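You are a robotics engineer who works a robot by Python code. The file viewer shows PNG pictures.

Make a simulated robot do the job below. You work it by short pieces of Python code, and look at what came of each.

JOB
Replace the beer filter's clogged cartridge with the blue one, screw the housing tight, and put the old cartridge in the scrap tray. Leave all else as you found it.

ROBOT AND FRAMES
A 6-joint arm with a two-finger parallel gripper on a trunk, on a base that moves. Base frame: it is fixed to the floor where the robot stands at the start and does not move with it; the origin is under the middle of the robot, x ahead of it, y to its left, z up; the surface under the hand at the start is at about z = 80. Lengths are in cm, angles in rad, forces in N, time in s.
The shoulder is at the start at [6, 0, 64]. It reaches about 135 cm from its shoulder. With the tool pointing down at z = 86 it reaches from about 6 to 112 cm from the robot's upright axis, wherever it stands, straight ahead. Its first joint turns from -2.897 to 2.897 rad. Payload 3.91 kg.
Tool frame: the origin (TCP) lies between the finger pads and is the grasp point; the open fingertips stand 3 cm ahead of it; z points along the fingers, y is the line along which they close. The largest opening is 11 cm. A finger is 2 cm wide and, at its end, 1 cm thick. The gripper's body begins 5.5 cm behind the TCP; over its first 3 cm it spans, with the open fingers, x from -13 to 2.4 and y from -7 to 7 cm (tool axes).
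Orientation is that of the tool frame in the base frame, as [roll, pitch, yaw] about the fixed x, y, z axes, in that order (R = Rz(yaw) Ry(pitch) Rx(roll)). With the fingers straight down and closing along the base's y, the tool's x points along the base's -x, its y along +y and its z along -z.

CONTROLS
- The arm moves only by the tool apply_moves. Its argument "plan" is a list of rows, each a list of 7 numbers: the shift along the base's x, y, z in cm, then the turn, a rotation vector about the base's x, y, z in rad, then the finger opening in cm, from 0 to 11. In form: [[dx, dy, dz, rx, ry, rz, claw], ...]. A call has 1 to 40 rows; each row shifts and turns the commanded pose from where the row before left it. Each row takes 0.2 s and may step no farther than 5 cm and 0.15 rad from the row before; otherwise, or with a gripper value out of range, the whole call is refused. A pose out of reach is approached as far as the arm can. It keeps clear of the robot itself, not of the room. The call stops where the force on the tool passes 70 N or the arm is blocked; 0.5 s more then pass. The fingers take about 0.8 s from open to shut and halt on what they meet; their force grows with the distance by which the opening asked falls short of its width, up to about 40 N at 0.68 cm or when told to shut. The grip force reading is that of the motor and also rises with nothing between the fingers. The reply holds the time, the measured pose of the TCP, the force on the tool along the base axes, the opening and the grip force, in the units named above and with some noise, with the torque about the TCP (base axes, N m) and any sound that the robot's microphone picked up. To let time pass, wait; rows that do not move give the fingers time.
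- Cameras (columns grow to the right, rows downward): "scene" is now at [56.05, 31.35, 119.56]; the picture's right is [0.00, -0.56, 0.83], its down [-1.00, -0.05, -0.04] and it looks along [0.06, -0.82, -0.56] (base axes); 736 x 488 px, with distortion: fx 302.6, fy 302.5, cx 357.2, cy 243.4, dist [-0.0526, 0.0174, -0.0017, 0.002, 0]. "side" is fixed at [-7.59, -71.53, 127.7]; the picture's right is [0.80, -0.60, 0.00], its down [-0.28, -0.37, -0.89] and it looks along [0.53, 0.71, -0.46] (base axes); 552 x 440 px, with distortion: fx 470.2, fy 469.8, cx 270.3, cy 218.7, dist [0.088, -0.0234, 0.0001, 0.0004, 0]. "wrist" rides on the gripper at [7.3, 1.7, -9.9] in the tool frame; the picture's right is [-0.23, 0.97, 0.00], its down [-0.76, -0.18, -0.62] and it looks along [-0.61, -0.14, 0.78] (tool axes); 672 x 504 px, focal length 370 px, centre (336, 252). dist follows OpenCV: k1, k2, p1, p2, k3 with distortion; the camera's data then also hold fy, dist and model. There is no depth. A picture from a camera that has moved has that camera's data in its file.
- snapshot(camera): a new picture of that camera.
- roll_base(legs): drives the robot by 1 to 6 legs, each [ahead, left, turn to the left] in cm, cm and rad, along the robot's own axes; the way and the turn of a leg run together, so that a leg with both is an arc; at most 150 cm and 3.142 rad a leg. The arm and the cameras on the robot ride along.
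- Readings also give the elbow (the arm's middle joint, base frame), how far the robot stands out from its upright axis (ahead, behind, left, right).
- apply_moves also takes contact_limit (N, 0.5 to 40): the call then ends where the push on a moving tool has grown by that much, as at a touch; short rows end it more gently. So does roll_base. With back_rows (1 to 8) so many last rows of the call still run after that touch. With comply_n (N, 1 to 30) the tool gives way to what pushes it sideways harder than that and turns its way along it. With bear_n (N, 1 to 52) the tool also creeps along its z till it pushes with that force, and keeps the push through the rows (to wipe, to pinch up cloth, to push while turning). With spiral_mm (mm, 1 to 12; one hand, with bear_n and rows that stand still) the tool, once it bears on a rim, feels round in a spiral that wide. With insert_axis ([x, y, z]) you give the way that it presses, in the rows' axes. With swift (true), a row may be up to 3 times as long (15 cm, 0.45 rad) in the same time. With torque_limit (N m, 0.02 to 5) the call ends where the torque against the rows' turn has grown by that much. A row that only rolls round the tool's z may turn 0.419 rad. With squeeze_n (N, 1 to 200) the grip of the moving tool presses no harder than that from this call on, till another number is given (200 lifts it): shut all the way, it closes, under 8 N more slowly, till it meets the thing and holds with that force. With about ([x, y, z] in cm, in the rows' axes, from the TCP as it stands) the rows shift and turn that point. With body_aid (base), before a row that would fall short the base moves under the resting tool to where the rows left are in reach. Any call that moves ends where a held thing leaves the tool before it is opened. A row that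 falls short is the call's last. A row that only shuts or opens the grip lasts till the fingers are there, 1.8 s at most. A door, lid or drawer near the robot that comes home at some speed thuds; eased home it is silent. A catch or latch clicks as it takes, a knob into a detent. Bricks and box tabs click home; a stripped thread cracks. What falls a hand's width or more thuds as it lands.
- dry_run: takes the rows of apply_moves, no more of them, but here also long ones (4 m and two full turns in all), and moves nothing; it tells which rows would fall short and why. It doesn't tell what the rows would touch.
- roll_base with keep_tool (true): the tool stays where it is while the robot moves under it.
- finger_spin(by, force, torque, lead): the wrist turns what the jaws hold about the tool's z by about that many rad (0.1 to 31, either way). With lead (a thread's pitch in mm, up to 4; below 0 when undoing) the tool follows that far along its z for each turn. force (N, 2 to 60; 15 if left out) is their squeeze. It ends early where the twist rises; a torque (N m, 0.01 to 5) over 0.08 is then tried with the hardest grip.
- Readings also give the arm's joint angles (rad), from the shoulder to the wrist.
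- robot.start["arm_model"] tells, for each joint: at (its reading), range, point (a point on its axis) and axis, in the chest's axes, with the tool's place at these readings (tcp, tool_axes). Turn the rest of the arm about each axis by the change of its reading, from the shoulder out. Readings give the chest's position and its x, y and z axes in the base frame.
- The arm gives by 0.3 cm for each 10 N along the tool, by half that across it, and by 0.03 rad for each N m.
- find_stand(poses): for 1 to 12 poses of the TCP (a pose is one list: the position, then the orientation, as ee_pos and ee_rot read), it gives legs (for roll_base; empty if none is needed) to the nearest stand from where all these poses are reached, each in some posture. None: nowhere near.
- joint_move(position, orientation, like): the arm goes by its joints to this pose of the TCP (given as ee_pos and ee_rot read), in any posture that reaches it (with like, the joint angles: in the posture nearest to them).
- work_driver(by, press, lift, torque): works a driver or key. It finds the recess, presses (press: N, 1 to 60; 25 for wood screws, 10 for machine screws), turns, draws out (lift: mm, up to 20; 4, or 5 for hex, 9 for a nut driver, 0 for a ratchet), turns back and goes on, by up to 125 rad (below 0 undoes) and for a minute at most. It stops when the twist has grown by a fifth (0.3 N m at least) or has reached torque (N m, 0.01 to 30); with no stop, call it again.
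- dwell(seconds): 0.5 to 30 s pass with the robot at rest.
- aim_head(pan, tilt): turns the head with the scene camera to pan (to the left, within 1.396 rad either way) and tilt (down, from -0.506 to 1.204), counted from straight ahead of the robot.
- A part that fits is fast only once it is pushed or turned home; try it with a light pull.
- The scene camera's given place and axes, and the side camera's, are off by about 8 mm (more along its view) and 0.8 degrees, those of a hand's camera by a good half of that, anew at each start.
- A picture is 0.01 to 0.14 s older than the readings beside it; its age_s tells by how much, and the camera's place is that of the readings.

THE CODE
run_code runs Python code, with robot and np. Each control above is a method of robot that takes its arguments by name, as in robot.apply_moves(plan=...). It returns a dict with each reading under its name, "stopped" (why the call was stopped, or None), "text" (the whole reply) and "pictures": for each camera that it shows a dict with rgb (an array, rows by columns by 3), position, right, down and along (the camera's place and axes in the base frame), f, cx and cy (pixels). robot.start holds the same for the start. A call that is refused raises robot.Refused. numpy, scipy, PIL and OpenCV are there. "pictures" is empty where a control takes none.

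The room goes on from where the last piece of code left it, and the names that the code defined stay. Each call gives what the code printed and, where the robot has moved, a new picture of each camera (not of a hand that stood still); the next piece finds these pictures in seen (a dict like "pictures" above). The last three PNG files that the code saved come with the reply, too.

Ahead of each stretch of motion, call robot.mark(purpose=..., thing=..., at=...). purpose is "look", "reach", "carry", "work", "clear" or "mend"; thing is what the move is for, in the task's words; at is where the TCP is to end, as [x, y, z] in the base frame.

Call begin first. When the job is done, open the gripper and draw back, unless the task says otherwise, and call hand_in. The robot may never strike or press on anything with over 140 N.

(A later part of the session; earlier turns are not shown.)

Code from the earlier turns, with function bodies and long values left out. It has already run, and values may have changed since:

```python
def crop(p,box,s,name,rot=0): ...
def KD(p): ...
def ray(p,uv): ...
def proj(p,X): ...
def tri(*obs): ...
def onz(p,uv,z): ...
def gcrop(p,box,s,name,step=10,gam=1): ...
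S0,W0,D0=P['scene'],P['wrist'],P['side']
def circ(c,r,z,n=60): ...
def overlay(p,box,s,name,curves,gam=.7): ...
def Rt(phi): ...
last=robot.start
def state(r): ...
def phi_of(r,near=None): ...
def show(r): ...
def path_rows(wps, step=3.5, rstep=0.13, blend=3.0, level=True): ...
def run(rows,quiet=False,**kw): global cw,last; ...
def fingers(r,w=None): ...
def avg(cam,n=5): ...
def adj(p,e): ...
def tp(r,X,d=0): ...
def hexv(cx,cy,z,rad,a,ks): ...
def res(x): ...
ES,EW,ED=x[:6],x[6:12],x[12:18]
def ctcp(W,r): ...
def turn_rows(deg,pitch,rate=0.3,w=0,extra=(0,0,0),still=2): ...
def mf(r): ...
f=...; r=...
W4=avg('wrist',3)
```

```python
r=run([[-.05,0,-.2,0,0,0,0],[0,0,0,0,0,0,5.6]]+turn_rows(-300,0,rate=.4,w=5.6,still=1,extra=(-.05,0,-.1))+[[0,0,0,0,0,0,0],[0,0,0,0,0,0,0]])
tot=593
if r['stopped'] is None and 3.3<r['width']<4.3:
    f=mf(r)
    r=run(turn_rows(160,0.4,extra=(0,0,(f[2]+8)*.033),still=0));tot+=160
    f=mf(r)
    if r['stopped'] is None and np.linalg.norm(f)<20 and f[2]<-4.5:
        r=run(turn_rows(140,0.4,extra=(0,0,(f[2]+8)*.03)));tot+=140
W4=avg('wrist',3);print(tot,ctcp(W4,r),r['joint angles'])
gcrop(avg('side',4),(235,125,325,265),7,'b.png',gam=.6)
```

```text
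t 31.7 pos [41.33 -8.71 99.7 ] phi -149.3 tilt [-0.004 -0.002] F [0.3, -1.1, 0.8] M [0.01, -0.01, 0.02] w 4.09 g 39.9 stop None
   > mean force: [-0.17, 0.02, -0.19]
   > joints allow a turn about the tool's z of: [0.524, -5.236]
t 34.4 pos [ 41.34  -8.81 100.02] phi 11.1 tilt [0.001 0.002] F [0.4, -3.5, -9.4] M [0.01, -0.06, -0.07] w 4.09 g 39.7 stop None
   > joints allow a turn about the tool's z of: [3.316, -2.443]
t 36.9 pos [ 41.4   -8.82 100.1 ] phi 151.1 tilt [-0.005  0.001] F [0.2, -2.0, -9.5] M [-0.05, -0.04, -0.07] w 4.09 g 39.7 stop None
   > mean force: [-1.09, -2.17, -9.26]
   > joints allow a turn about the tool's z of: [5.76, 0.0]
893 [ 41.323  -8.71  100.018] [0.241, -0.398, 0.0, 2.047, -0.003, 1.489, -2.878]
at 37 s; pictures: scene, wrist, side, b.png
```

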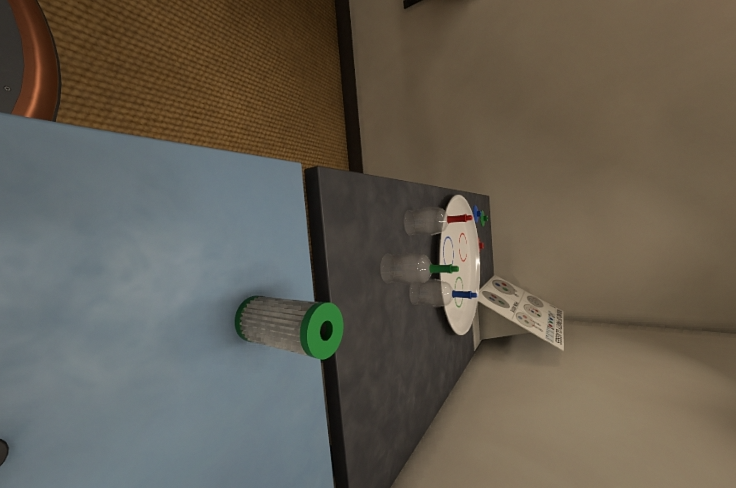

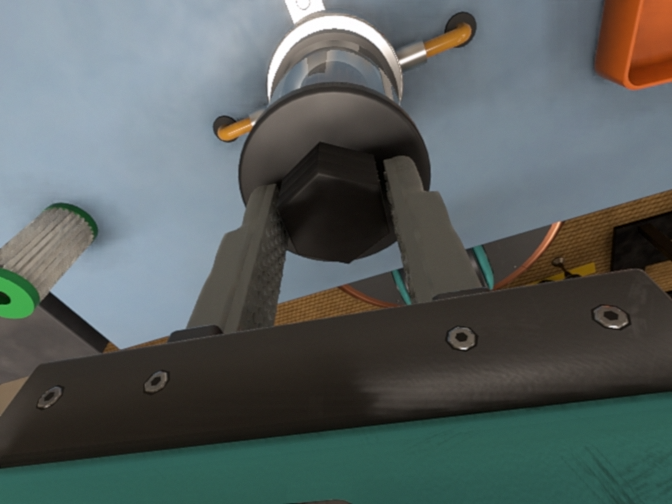

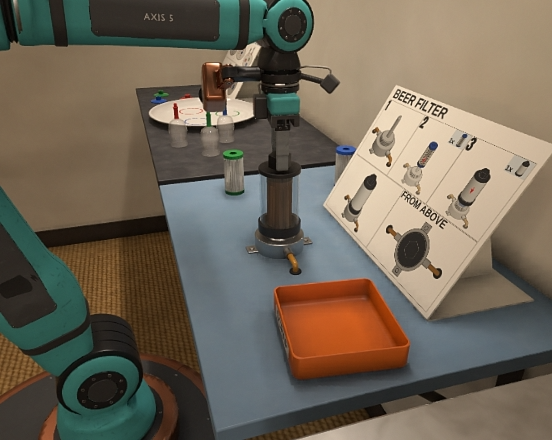

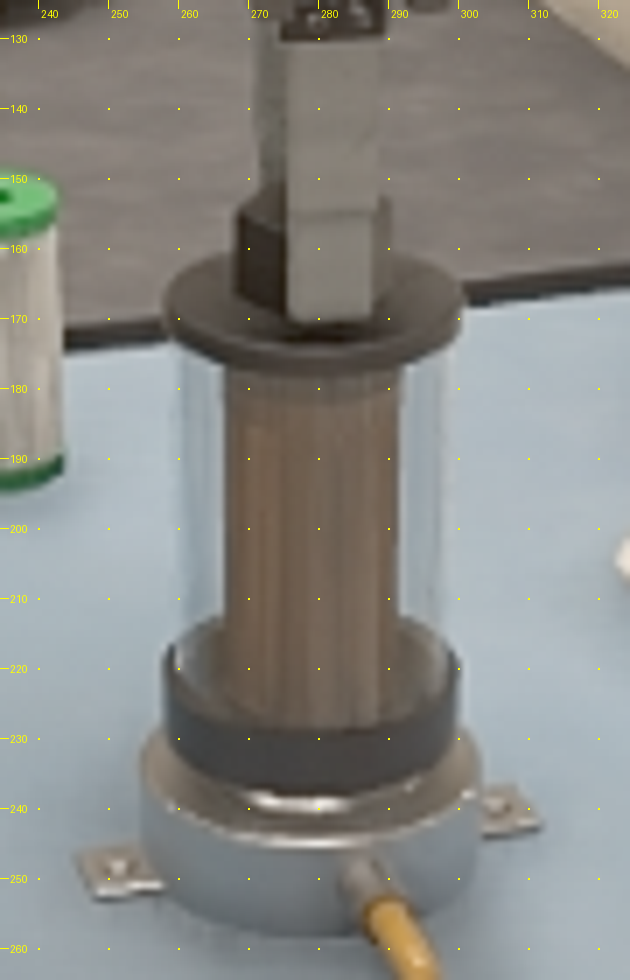

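```python
r=run([[0,0,-.28,0,0,0,0],[0,0,0,0,0,0,5.6]]+turn_rows(-300,0,rate=.4,w=5.6,still=1)+[[0,0,0,0,0,0,0],[0,0,0,0,0,0,0]])
if r['stopped'] is None and 3.3<r['width']<4.3:
    f=mf(r)
    r=run(turn_rows(160,0.4,extra=(0,0,(f[2]+8)*.033),still=0));tot+=160
    f=mf(r)
    if r['stopped'] is None and np.linalg.norm(f)<20 and f[2]<-4.5:
        r=run(turn_rows(140,0.4,extra=(0,0,(f[2]+8)*.03)));tot+=140
W4=avg('wrist',3);print(tot,ctcp(W4,r),r['joint angles'])
gcrop(avg('side',4),(235,125,325,265),7,'b.png',gam=.6)
```

```text
t 42.1 pos [ 41.4   -8.8  100.08] phi -149.2 tilt [-0.002  0.001] F [0.9, -1.8, 0.0] M [-0.02, -0.11, 0.06] w 4.05 g 39.9 stop None
   > mean force: [0.01, -0.01, 0.15]
   > joints allow a turn about the tool's z of: [0.524, -5.236]
t 44.8 pos [ 41.3   -8.77 100.32] phi 10.9 tilt [-0.001 -0.   ] F [-5.4, -0.2, -7.8] M [0.0, -0.03, -0.09] w 4.05 g 39.7 stop None
   > joints allow a turn about the tool's z of: [3.316, -2.443]
t 47.3 pos [ 41.39  -8.7  100.66] phi 151.0 tilt [-0.002 -0.001] F [-0.7, 0.4, -1.7] M [-0.03, 0.02, 0.01] w 4.05 g 39.4 stop None
   > mean force: [-0.51, -0.36, -1.38]
   > joints allow a turn about the tool's z of: [5.76, 0.0]
1193 [ 41.638  -8.583 100.643] [0.239, -0.394, 0.0, 2.037, -0.003, 1.497, -2.875]
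at 47 s; pictures: scene, wrist, side, b.png
```

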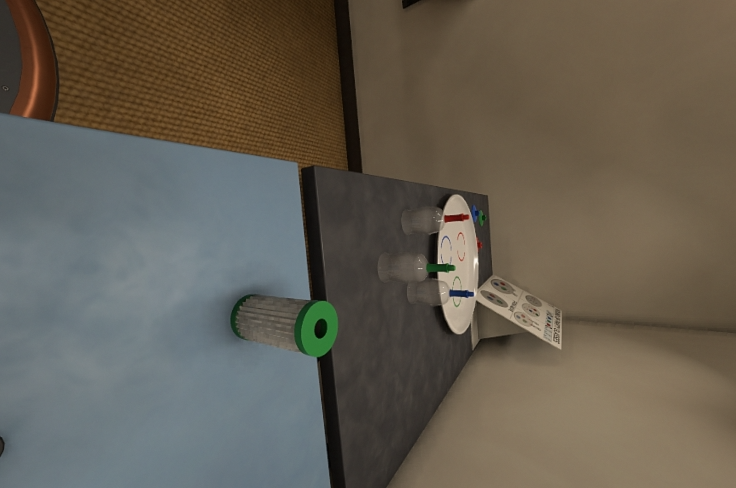

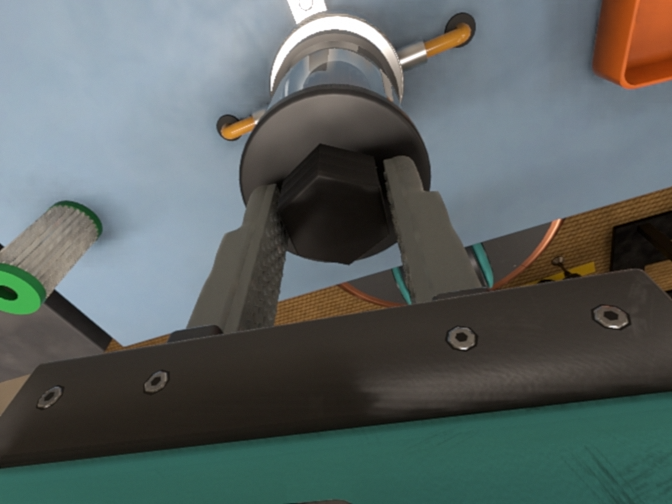

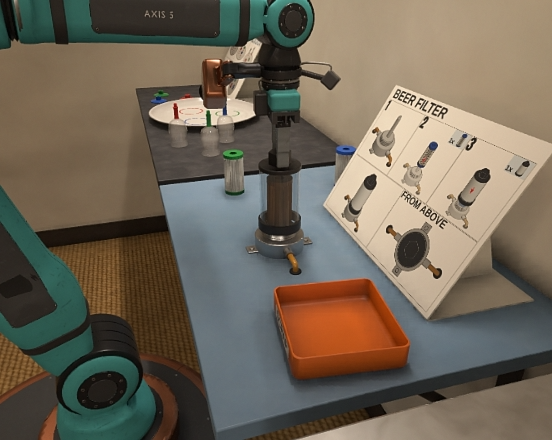

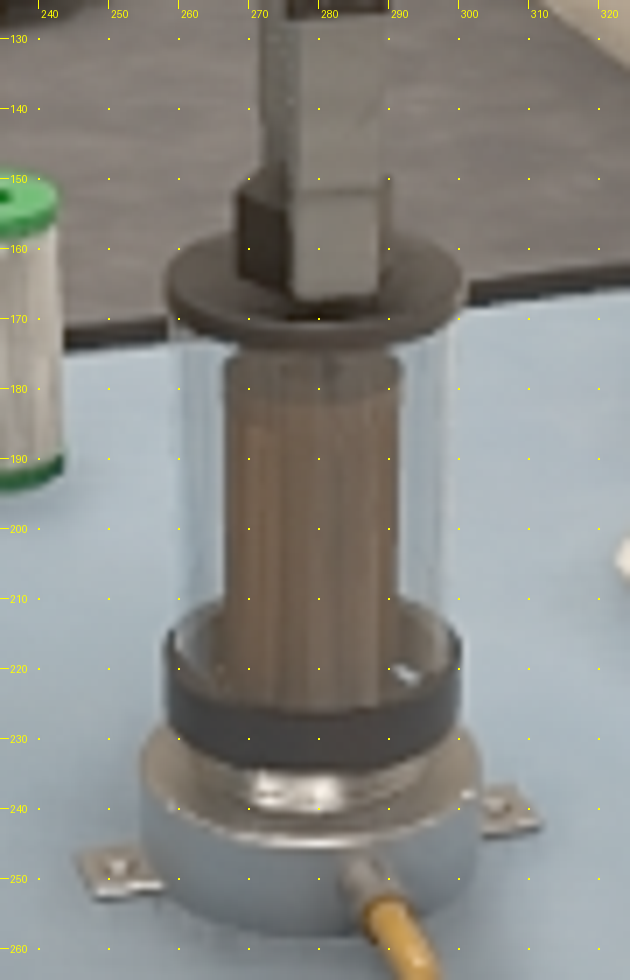

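```python
Wfree=W4; rfree=last
robot.mark(purpose='carry',thing='filter housing',at=[38,6,96.3])
r=run(path_rows([(41.39,-8.72,115.5,151,0),(38,6,113,151,0),(38,6,97.6,151,0)],step=3,blend=2.5))
if r['stopped'] is None and r['width']>3.3:
    r=run([[0,0,-.3,0,0,0,0]]*8,contact_limit=3)
D5=avg('side',4);W5=avg('wrist',3)
gcrop(D5,(190,115,330,275),6,'b.png',gam=.6)
```

```text
t 51.3 pos [38.05  6.1  97.69] phi 151.0 tilt [-0.002 -0.003] F [1.1, 0.5, -1.0] M [-0.01, -0.04, -0.04] w 4.05 g 39.4 stop None
   > joints allow a turn about the tool's z of: [5.411, -0.524]
t 53.3 pos [38.06  6.23 96.18] phi 151.0 tilt [-0.003 -0.003] F [0.4, -1.5, 0.2] M [-0.03, -0.04, -0.02] w 4.05 g 39.8 stop stopped in row 7: the force on the tool changed by as much as was asked; the commanded pose now lies on the row's line, as far along as the tool got
   > joints allow a turn about the tool's z of: [5.411, -0.524]
   > stopped in row 7: the force on the tool changed by as much as was asked; the commanded pose now lies on the row's line, as far along as the tool got
at 53 s; pictures: scene, wrist, side, b.png
```

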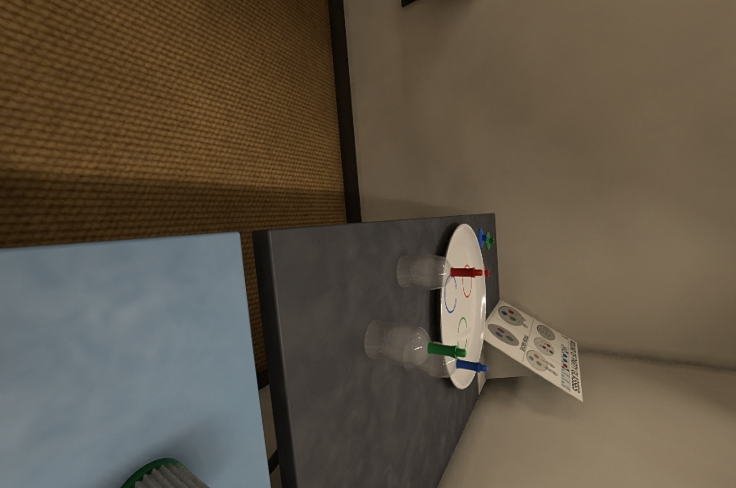

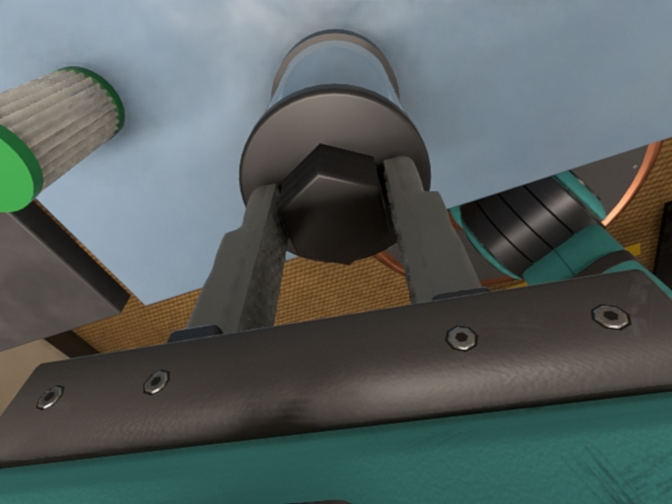

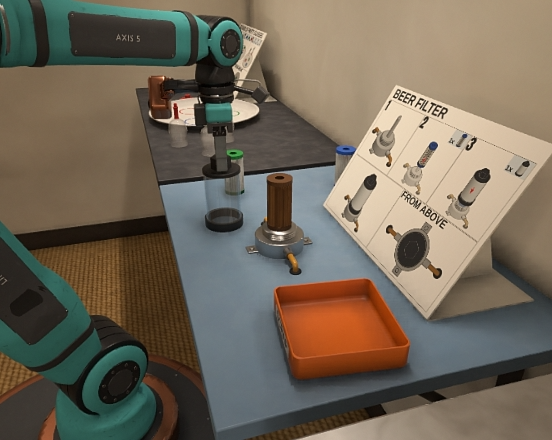

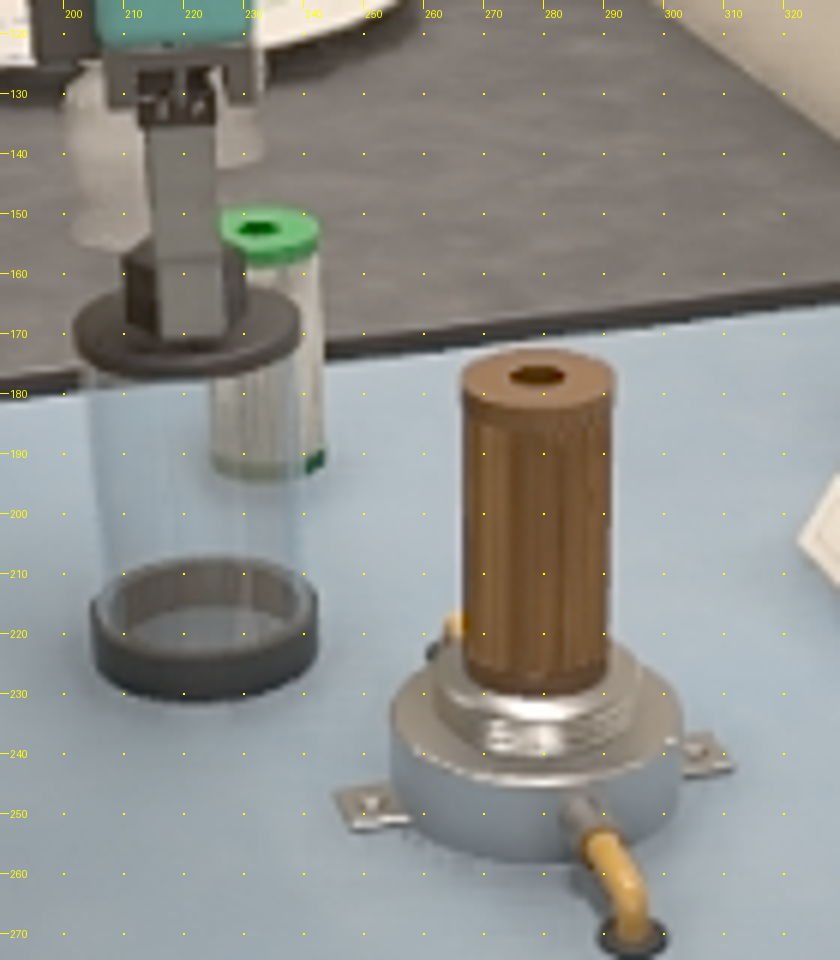

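```python
Hpos=state(last)[0].copy(); WH=W5; rH=last; print(ctcp(W5,last))
Da=adj(D5,ED)
for z in (94.4,94.6,94.8,84.4,84.8): print(z,proj(Da,[41.5,-8.56,z]))
robot.mark(purpose='clear',thing='filter housing',at=[38.06,6.23,101])
r=run([[0,0,0,0,0,0,6.5]],quiet=True)
robot.mark(purpose='reach',thing='old cartridge',at=[41.38,-8.73,94])
r=run(path_rows([(38.06,6.23,101.5,151,7),(41.38,-8.73,101.5,151,7),(41.38,-8.73,94,151,7)],step=3,blend=2.5))
W6=avg('wrist',3);r6=r;print(ctcp(W6,r))
overlay(adj(W6,EW),(180,30,500,400),3,'a.png',[circ((41.5,-8.6),2.35,94.6),circ((41.5,-8.6),.8,94.6)]+fingers(last),gam=.7)
```

```text
[38.1    6.313 96.188]
94.4 [[279.14 178.23]]
94.6 [[279.144 177.213]]
94.8 [[279.148 176.193]]
84.4 [[278.945 226.397]]
84.8 [[278.952 224.565]]
t 56.6 pos [41.37 -8.68 93.89] phi 151.1 tilt [-0.001 -0.001] F [-1.2, 0.0, -0.4] M [-0.02, -0.01, 0.02] w 7.05 g 0.0 stop None
   > joints allow a turn about the tool's z of: [5.76, 0.0]
[41.454 -8.591 93.802]
at 57 s; pictures: scene, wrist, side, a.png
```

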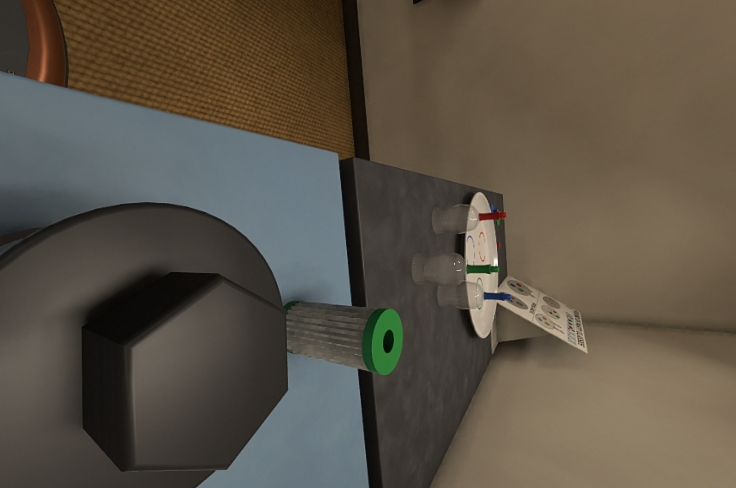

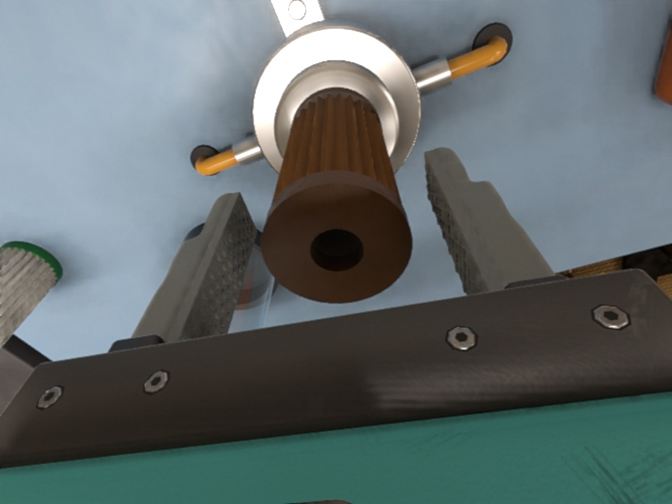

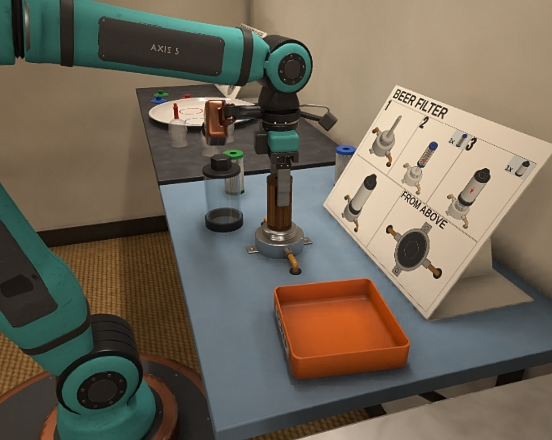

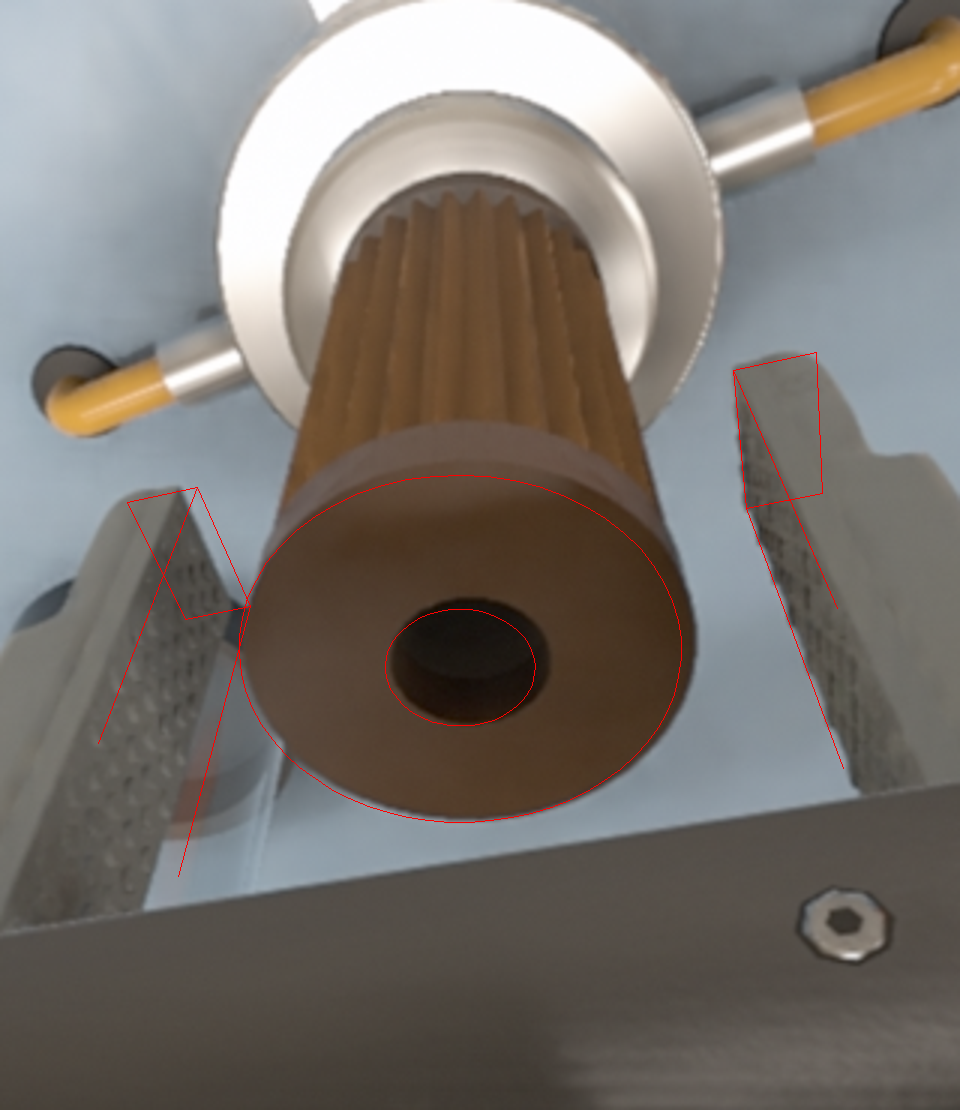

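```python
r=run([[0,0,0,0,0,0,0],[0,0,0,0,0,0,0]],squeeze_n=25)
W7=avg('wrist',3);r7=r;D7=avg('side',4)
robot.mark(purpose='carry',thing='old cartridge',at=[32.5,-34.5,89.6])
r=run([[0,0,.3,0,0,0,0],[0,0,.5,0,0,0,0],[0,0,.5,0,0,0,0]])
if r['stopped'] is None and abs(r['ft_force'][2])<5:
    r=run(path_rows([(41.37,-8.7,107.5,151,0),(33,-33.5,105,112,0),(33,-33.5,96,112,0)],step=3,blend=2))
D8=avg('side',4);W8=avg('wrist',3)
gcrop(D8,(235,155,325,275),8,'b.png',gam=.7)
```

```text
t 58.2 pos [41.34 -8.67 93.9 ] phi 151.1 tilt [-0.     0.005] F [-1.0, -1.1, -0.6] M [-0.03, 0.0, 0.0] w 4.69 g 22.8 stop None
   > mean force: [-0.25, -0.36, 0.05]
   > joints allow a turn about the tool's z of: [5.76, 0.0]
t 59.2 pos [41.25 -8.58 95.23] phi 151.1 tilt [0.001 0.004] F [0.6, -0.2, 0.3] M [0.01, 0.0, 0.01] w 4.69 g 22.5 stop None
   > joints allow a turn about the tool's z of: [5.76, 0.0]
t 63.4 pos [ 33.08 -33.78  95.97] phi 111.9 tilt [-0.002 -0.003] F [0.3, 0.0, 0.2] M [-0.01, 0.02, -0.04] w 4.69 g 23.1 stop None
   > joints allow a turn about the tool's z of: [5.76, -0.175]
at 63 s; pictures: scene, wrist, side, b.png
```

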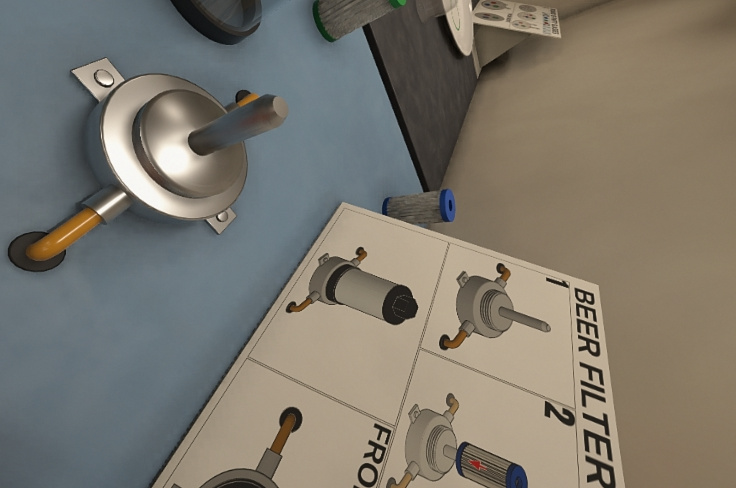

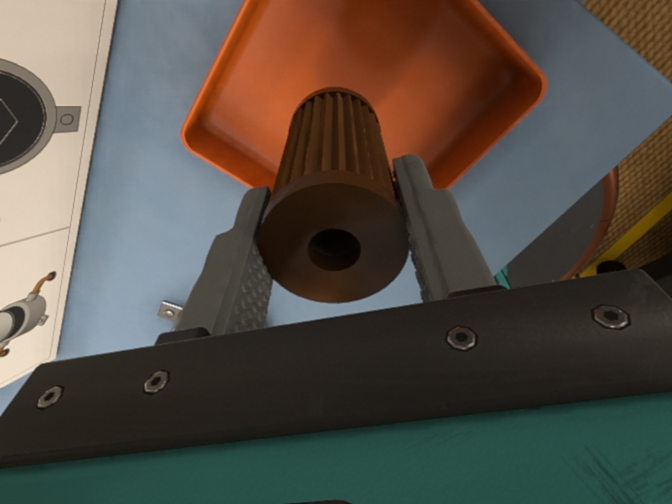

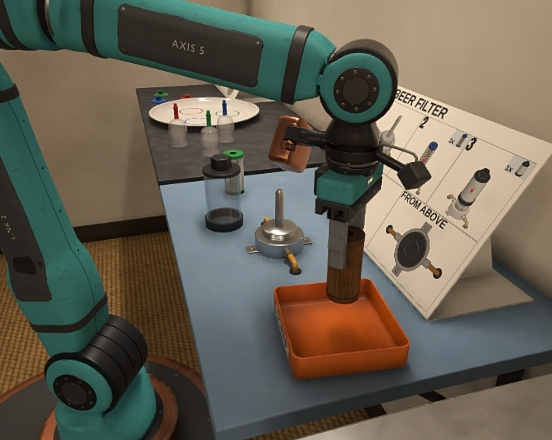

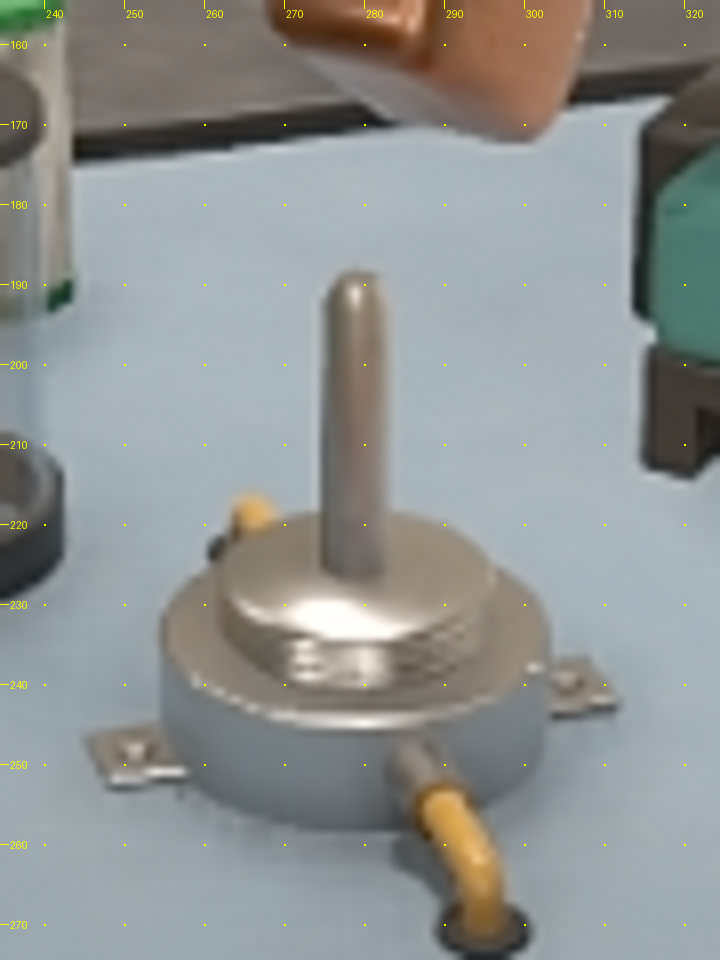

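```python
S8=seen['scene']
r=run(path_rows([(32.7,-34,90.7,112,0)],step=2))
if r['stopped'] is None: r=run([[0,0,-.3,0,0,0,0]]*7,contact_limit=3)
print('blue',tri((adj(S8,ES),(450.5,205)),(adj(S0,ES),(293.6,144.6)),(adj(D0,ED),(345.3,148.3))))
Sa,Da=adj(S0,ES),adj(D0,ED)
print('card TL',tri((Sa,(441.5,130)),(Da,(396,85)),(adj(S8,ES),(599,284))))
print('card BL',tri((Sa,(277.5,239.5)),(Da,(323,205)),(adj(S8,ES),(342,202))))
print('post',tri((adj(S8,ES),(280,107)),(Da,(278.8,189.5))))
```

```text
t 64.9 pos [ 32.74 -33.92  90.67] phi 111.9 tilt [-0.002 -0.003] F [1.0, 1.0, -0.2] M [0.04, 0.05, 0.0] w 4.69 g 23.3 stop None
   > joints allow a turn about the tool's z of: [5.76, 0.0]
t 66.6 pos [ 32.79 -33.89  89.64] phi 111.9 tilt [-0.002 -0.003] F [-0.3, 0.3, 0.9] M [0.0, -0.07, 0.02] w 4.69 g 23.4 stop stopped in row 6: the force on the tool changed by as much as was asked; the commanded pose now lies on the row's line, as far along as the tool got
   > joints allow a turn about the tool's z of: [5.76, 0.0]
   > stopped in row 6: the force on the tool changed by as much as was asked; the commanded pose now lies on the row's line, as far along as the tool got
blue (array([72.19,  3.99, 90.13]), [0.57, 0.17, 0.46])
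card TL (array([ 73.79,  -7.24, 106.49]), [0.14, 0.4, 0.38])
card BL (array([60.26, -1.51, 80.63]), [0.11, 0.34, 0.4])
post (array([41.43, -9.23, 92.23]), [0.44, 0.44])
at 67 s; pictures: scene, wrist, side
```

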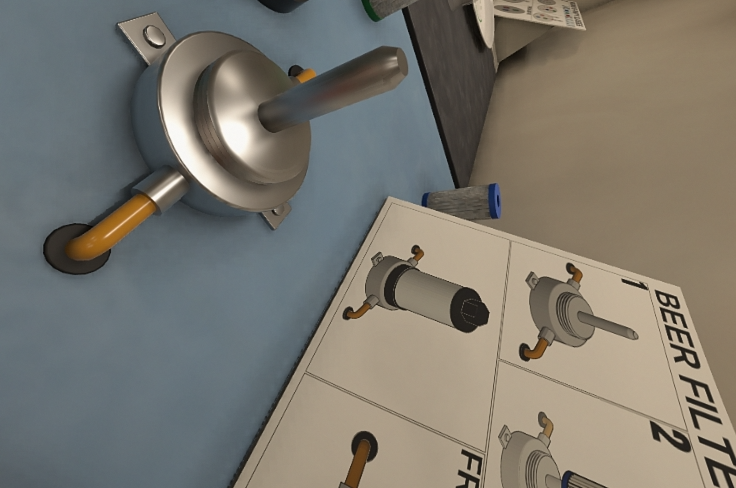

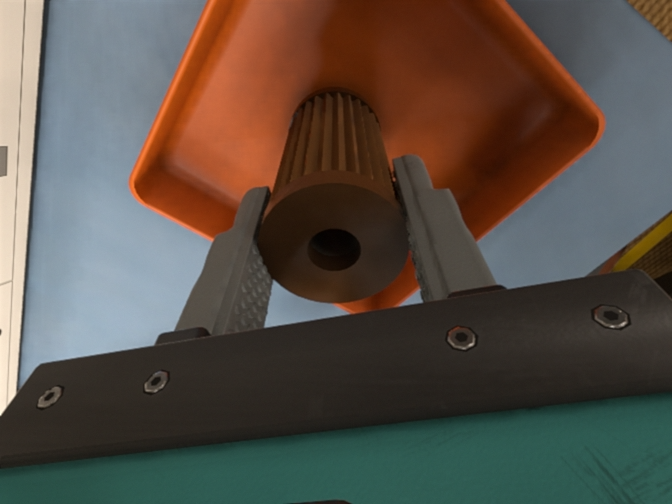

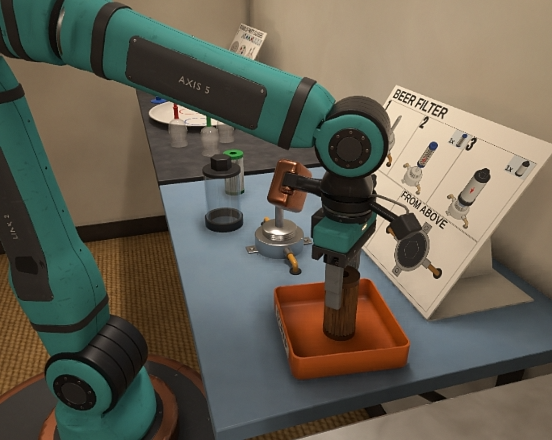

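```python
nn=np.array([.936,-.351,0]);mm=np.array([.351,.936,0]);O=np.array([60.2,-1.5,80])
nm=lambda X:(round(float((X-O)@nn),1),round(float((X-O)@mm),1))
print('blue',nm(np.array([72.05,4.25,90])),'wall foot',[nm(onz(Sa,u,0)) for u in[(66,156),(97,170)]],'table back',nm(onz(Sa,(192,21),80)),'TL',nm(np.array([73.8,-7,106.5])))
robot.mark(purpose='clear',thing='old cartridge',at=[32.8,-33.9,98])
r=run([[0,0,0,0,0,0,7]],quiet=True)
robot.mark(purpose='reach',thing='blue cartridge',at=[72,4.3,89.3])
r=run(path_rows([(32.8,-33.9,101,112,7),(60,3,104,145,7),(71.9,4.3,103,155,7),(71.9,4.3,96,155,7)],step=4,blend=4))
W9=avg('wrist',3);D9=avg('side',4);r9=r;print(ctcp(W9,r))
overlay(adj(W9,EW),(200,0,480,260),4,'a.png',[circ((72,4.3),2.38,90.1),circ((72,4.3),.85,90.1),circ((72,4.3),2.38,80.1)]+fingers(last),gam=.7)
```

```text
blue (9.1, 9.5) wall foot [(22.9, 21.5), (23.3, 13.6)] table back (21.7, 24.1) TL (14.7, -0.4)
t 71.6 pos [71.79  4.39 95.85] phi 154.8 tilt [0.003 0.01 ] F [0.3, -0.4, -1.2] M [0.0, 0.0, 0.03] w 7.0 g 0.0 stop None
   > joints allow a turn about the tool's z of: [5.585, -0.349]
[71.946  4.475 95.861]
at 72 s; pictures: scene, wrist, side, a.png
```

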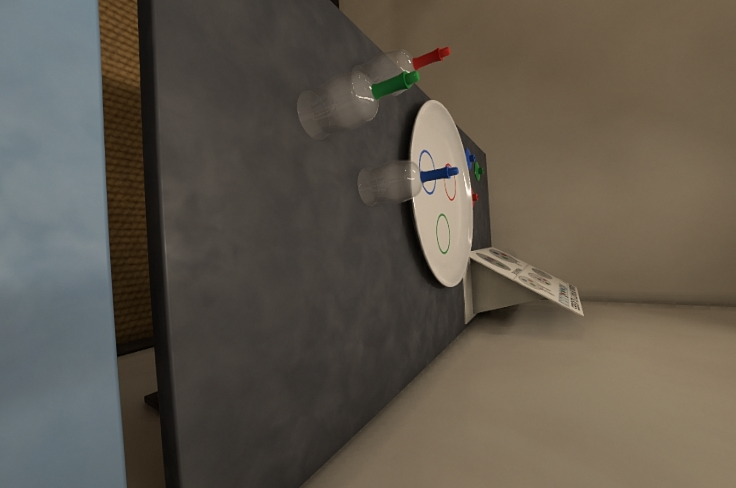

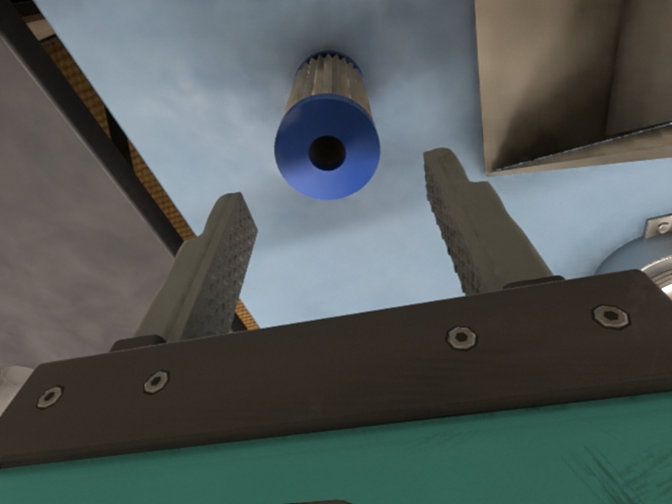

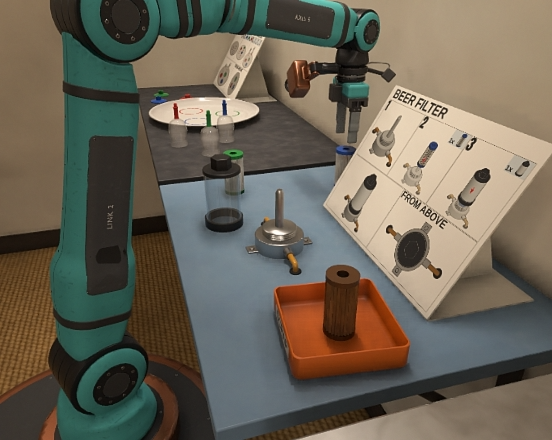

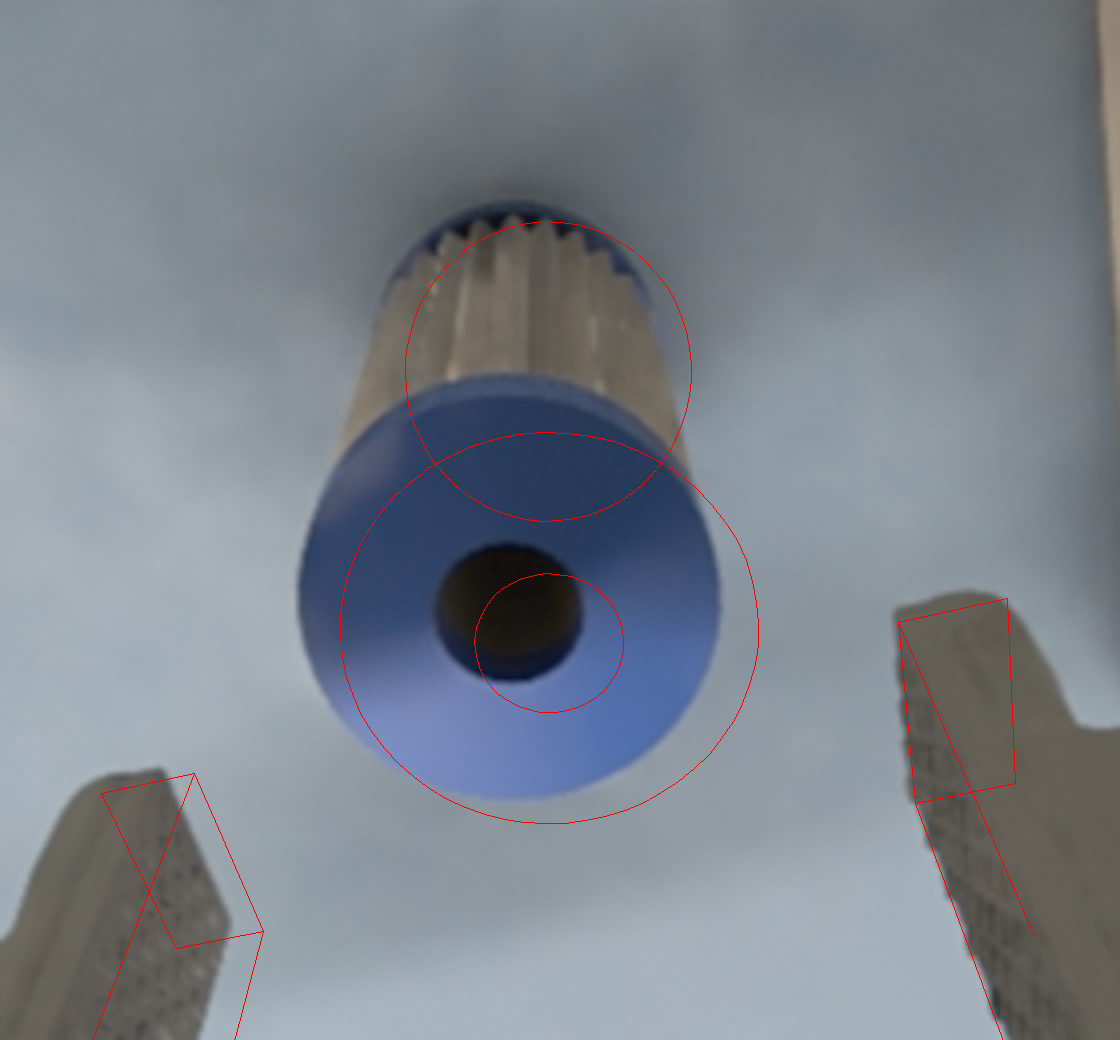

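```python
B=onz(adj(W9,EW),(327,152.7),90.1); off=B-ctcp(W9,r9)
ref=onz(adj(W6,EW),(336.5,250),94.6)-ctcp(W6,r6)
print(B,off,ref,'card BL',nm(onz(adj(W9,EW),(488,175),80.2)),nm(B))
p=state(last)[0]; tx,ty=p[:2]+off[:2]-np.array([.08,-.04])
r=run(path_rows([(tx,ty,93.5,155,7),(tx,ty,89.35,155,6.3)],step=2,blend=1))
if r['stopped'] is None and np.linalg.norm(r['ft_force'])<4:
    r=run([[0,0,0,0,0,0,0],[0,0,0,0,0,0,0]],squeeze_n=25)
W10=avg('wrist',3);r10=r;print(ctcp(W10,r))
gcrop(W10,(240,70,440,320),4,'a.png',gam=.7);gcrop(W7,(240,70,440,320),4,'b.png',gam=.7)
```

```text
[72.58  4.4  90.1 ] [ 0.634 -0.075 -5.761] [ 0.056 -0.169  0.798] card BL (-0.1, 0.4) (9.5, 9.9)
t 73.3 pos [72.33  4.39 89.44] phi 155.5 tilt [-0.001 -0.008] F [-0.6, 0.7, 0.4] M [-0.04, -0.01, 0.0] w 6.29 g 0.0 stop None
   > joints allow a turn about the tool's z of: [5.585, -0.349]
t 74.6 pos [72.36  4.35 89.48] phi 155.4 tilt [-0.001 -0.004] F [-0.4, 0.8, 0.0] M [0.03, -0.01, 0.01] w 4.62 g 23.1 stop None
   > mean force: [0.21, 0.29, 0.44]
   > joints allow a turn about the tool's z of: [5.585, -0.349]
[72.644  4.358 89.582]
at 75 s; pictures: scene, wrist, side, a.png, b.png
```

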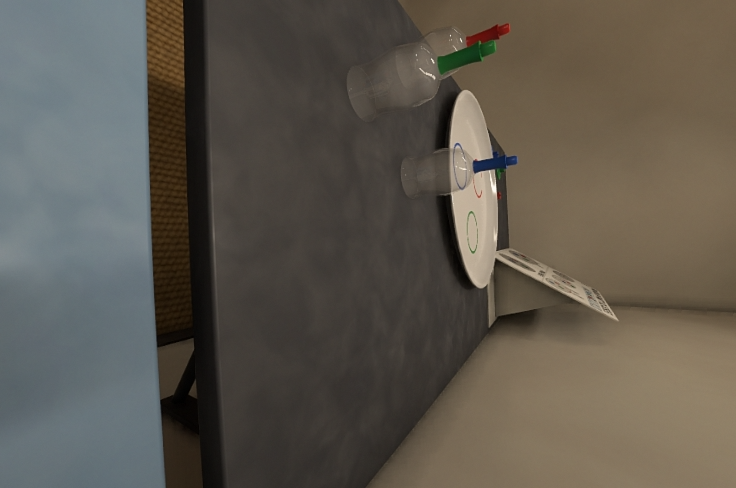

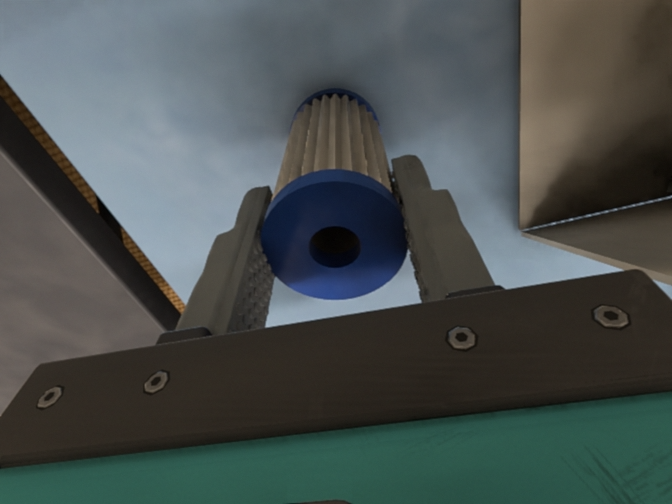

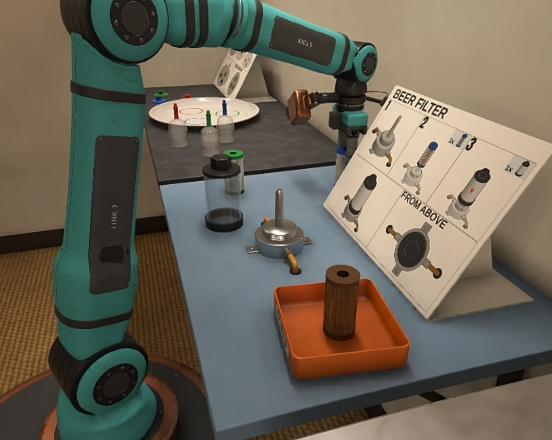

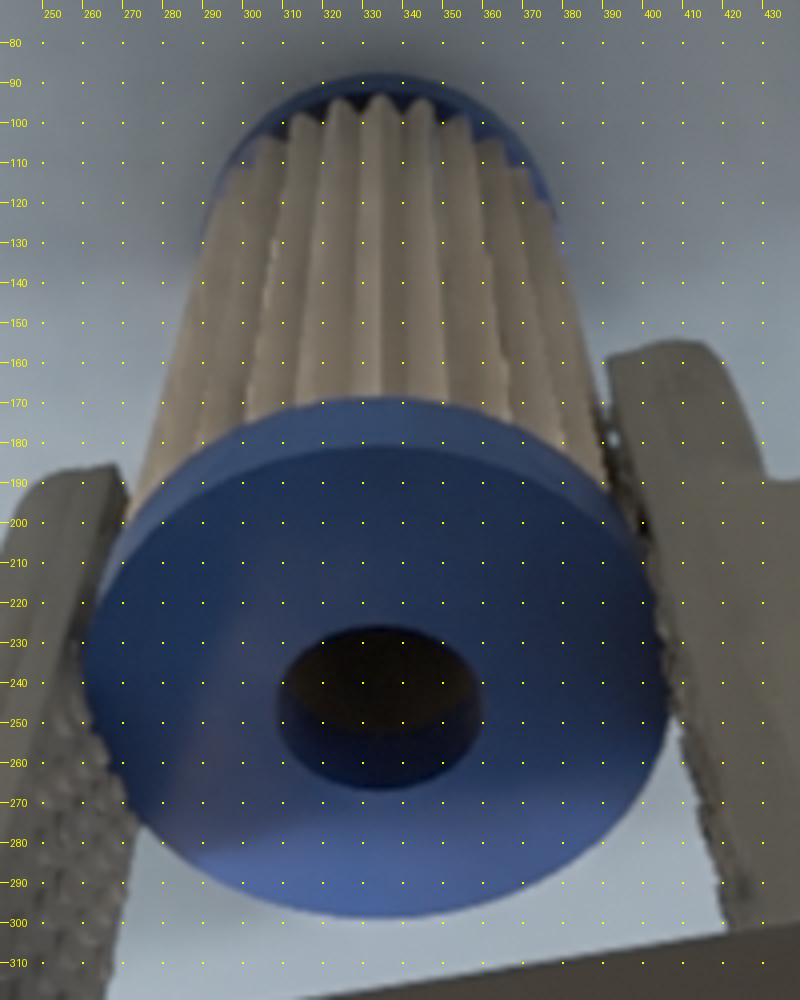

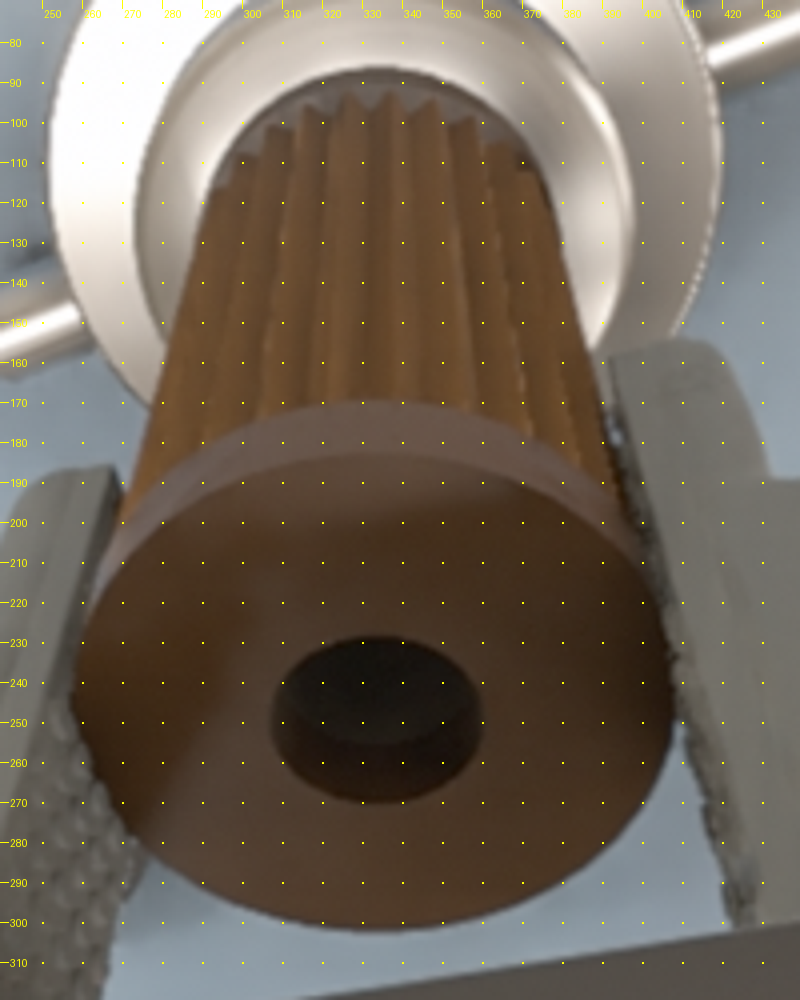

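```python
robot.mark(purpose='carry',thing='blue cartridge',at=[41.37,-8.68,94.1])
r=run(path_rows([(72.3,4.45,105.5,155,0),(41.37,-8.68,106.5,151,0),(41.37,-8.68,102.8,151,0)],step=3.5,blend=4))
W11=avg('wrist',3);D11=avg('side',5);r11=r;print(ctcp(W11,r),ctcp(W7,r7),r['joint angles'])
gcrop(D11,(250,125,310,235),9,'b.png',gam=.7)
c=(41.51,-8.68)
overlay(adj(W11,EW),(240,0,440,200),5,'a.png',[circ(c,4.65,82.8),circ(c,3.2,84.6),circ(c,2.38,r['ee_pos'][2]-9.5)],gam=.8)
overlay(adj(W7,EW),(240,0,440,200),5,'c.png',[circ(c,4.65,82.8),circ(c,3.2,84.6),circ(c,2.38,84.6)],gam=.8)
```

```text
t 78.8 pos [ 41.42  -8.82 102.88] phi 150.8 tilt [-0.003 -0.001] F [0.1, -0.5, -1.0] M [0.05, -0.02, -0.02] w 4.62 g 23.3 stop None
   > joints allow a turn about the tool's z of: [5.76, 0.0]
[ 41.503  -8.68  102.831] [41.501 -8.604 93.775] [0.244, -0.396, 0.0, 1.998, -0.002, 1.538, -2.878]
at 79 s; pictures: scene, wrist, side, b.png, a.png, c.png
```

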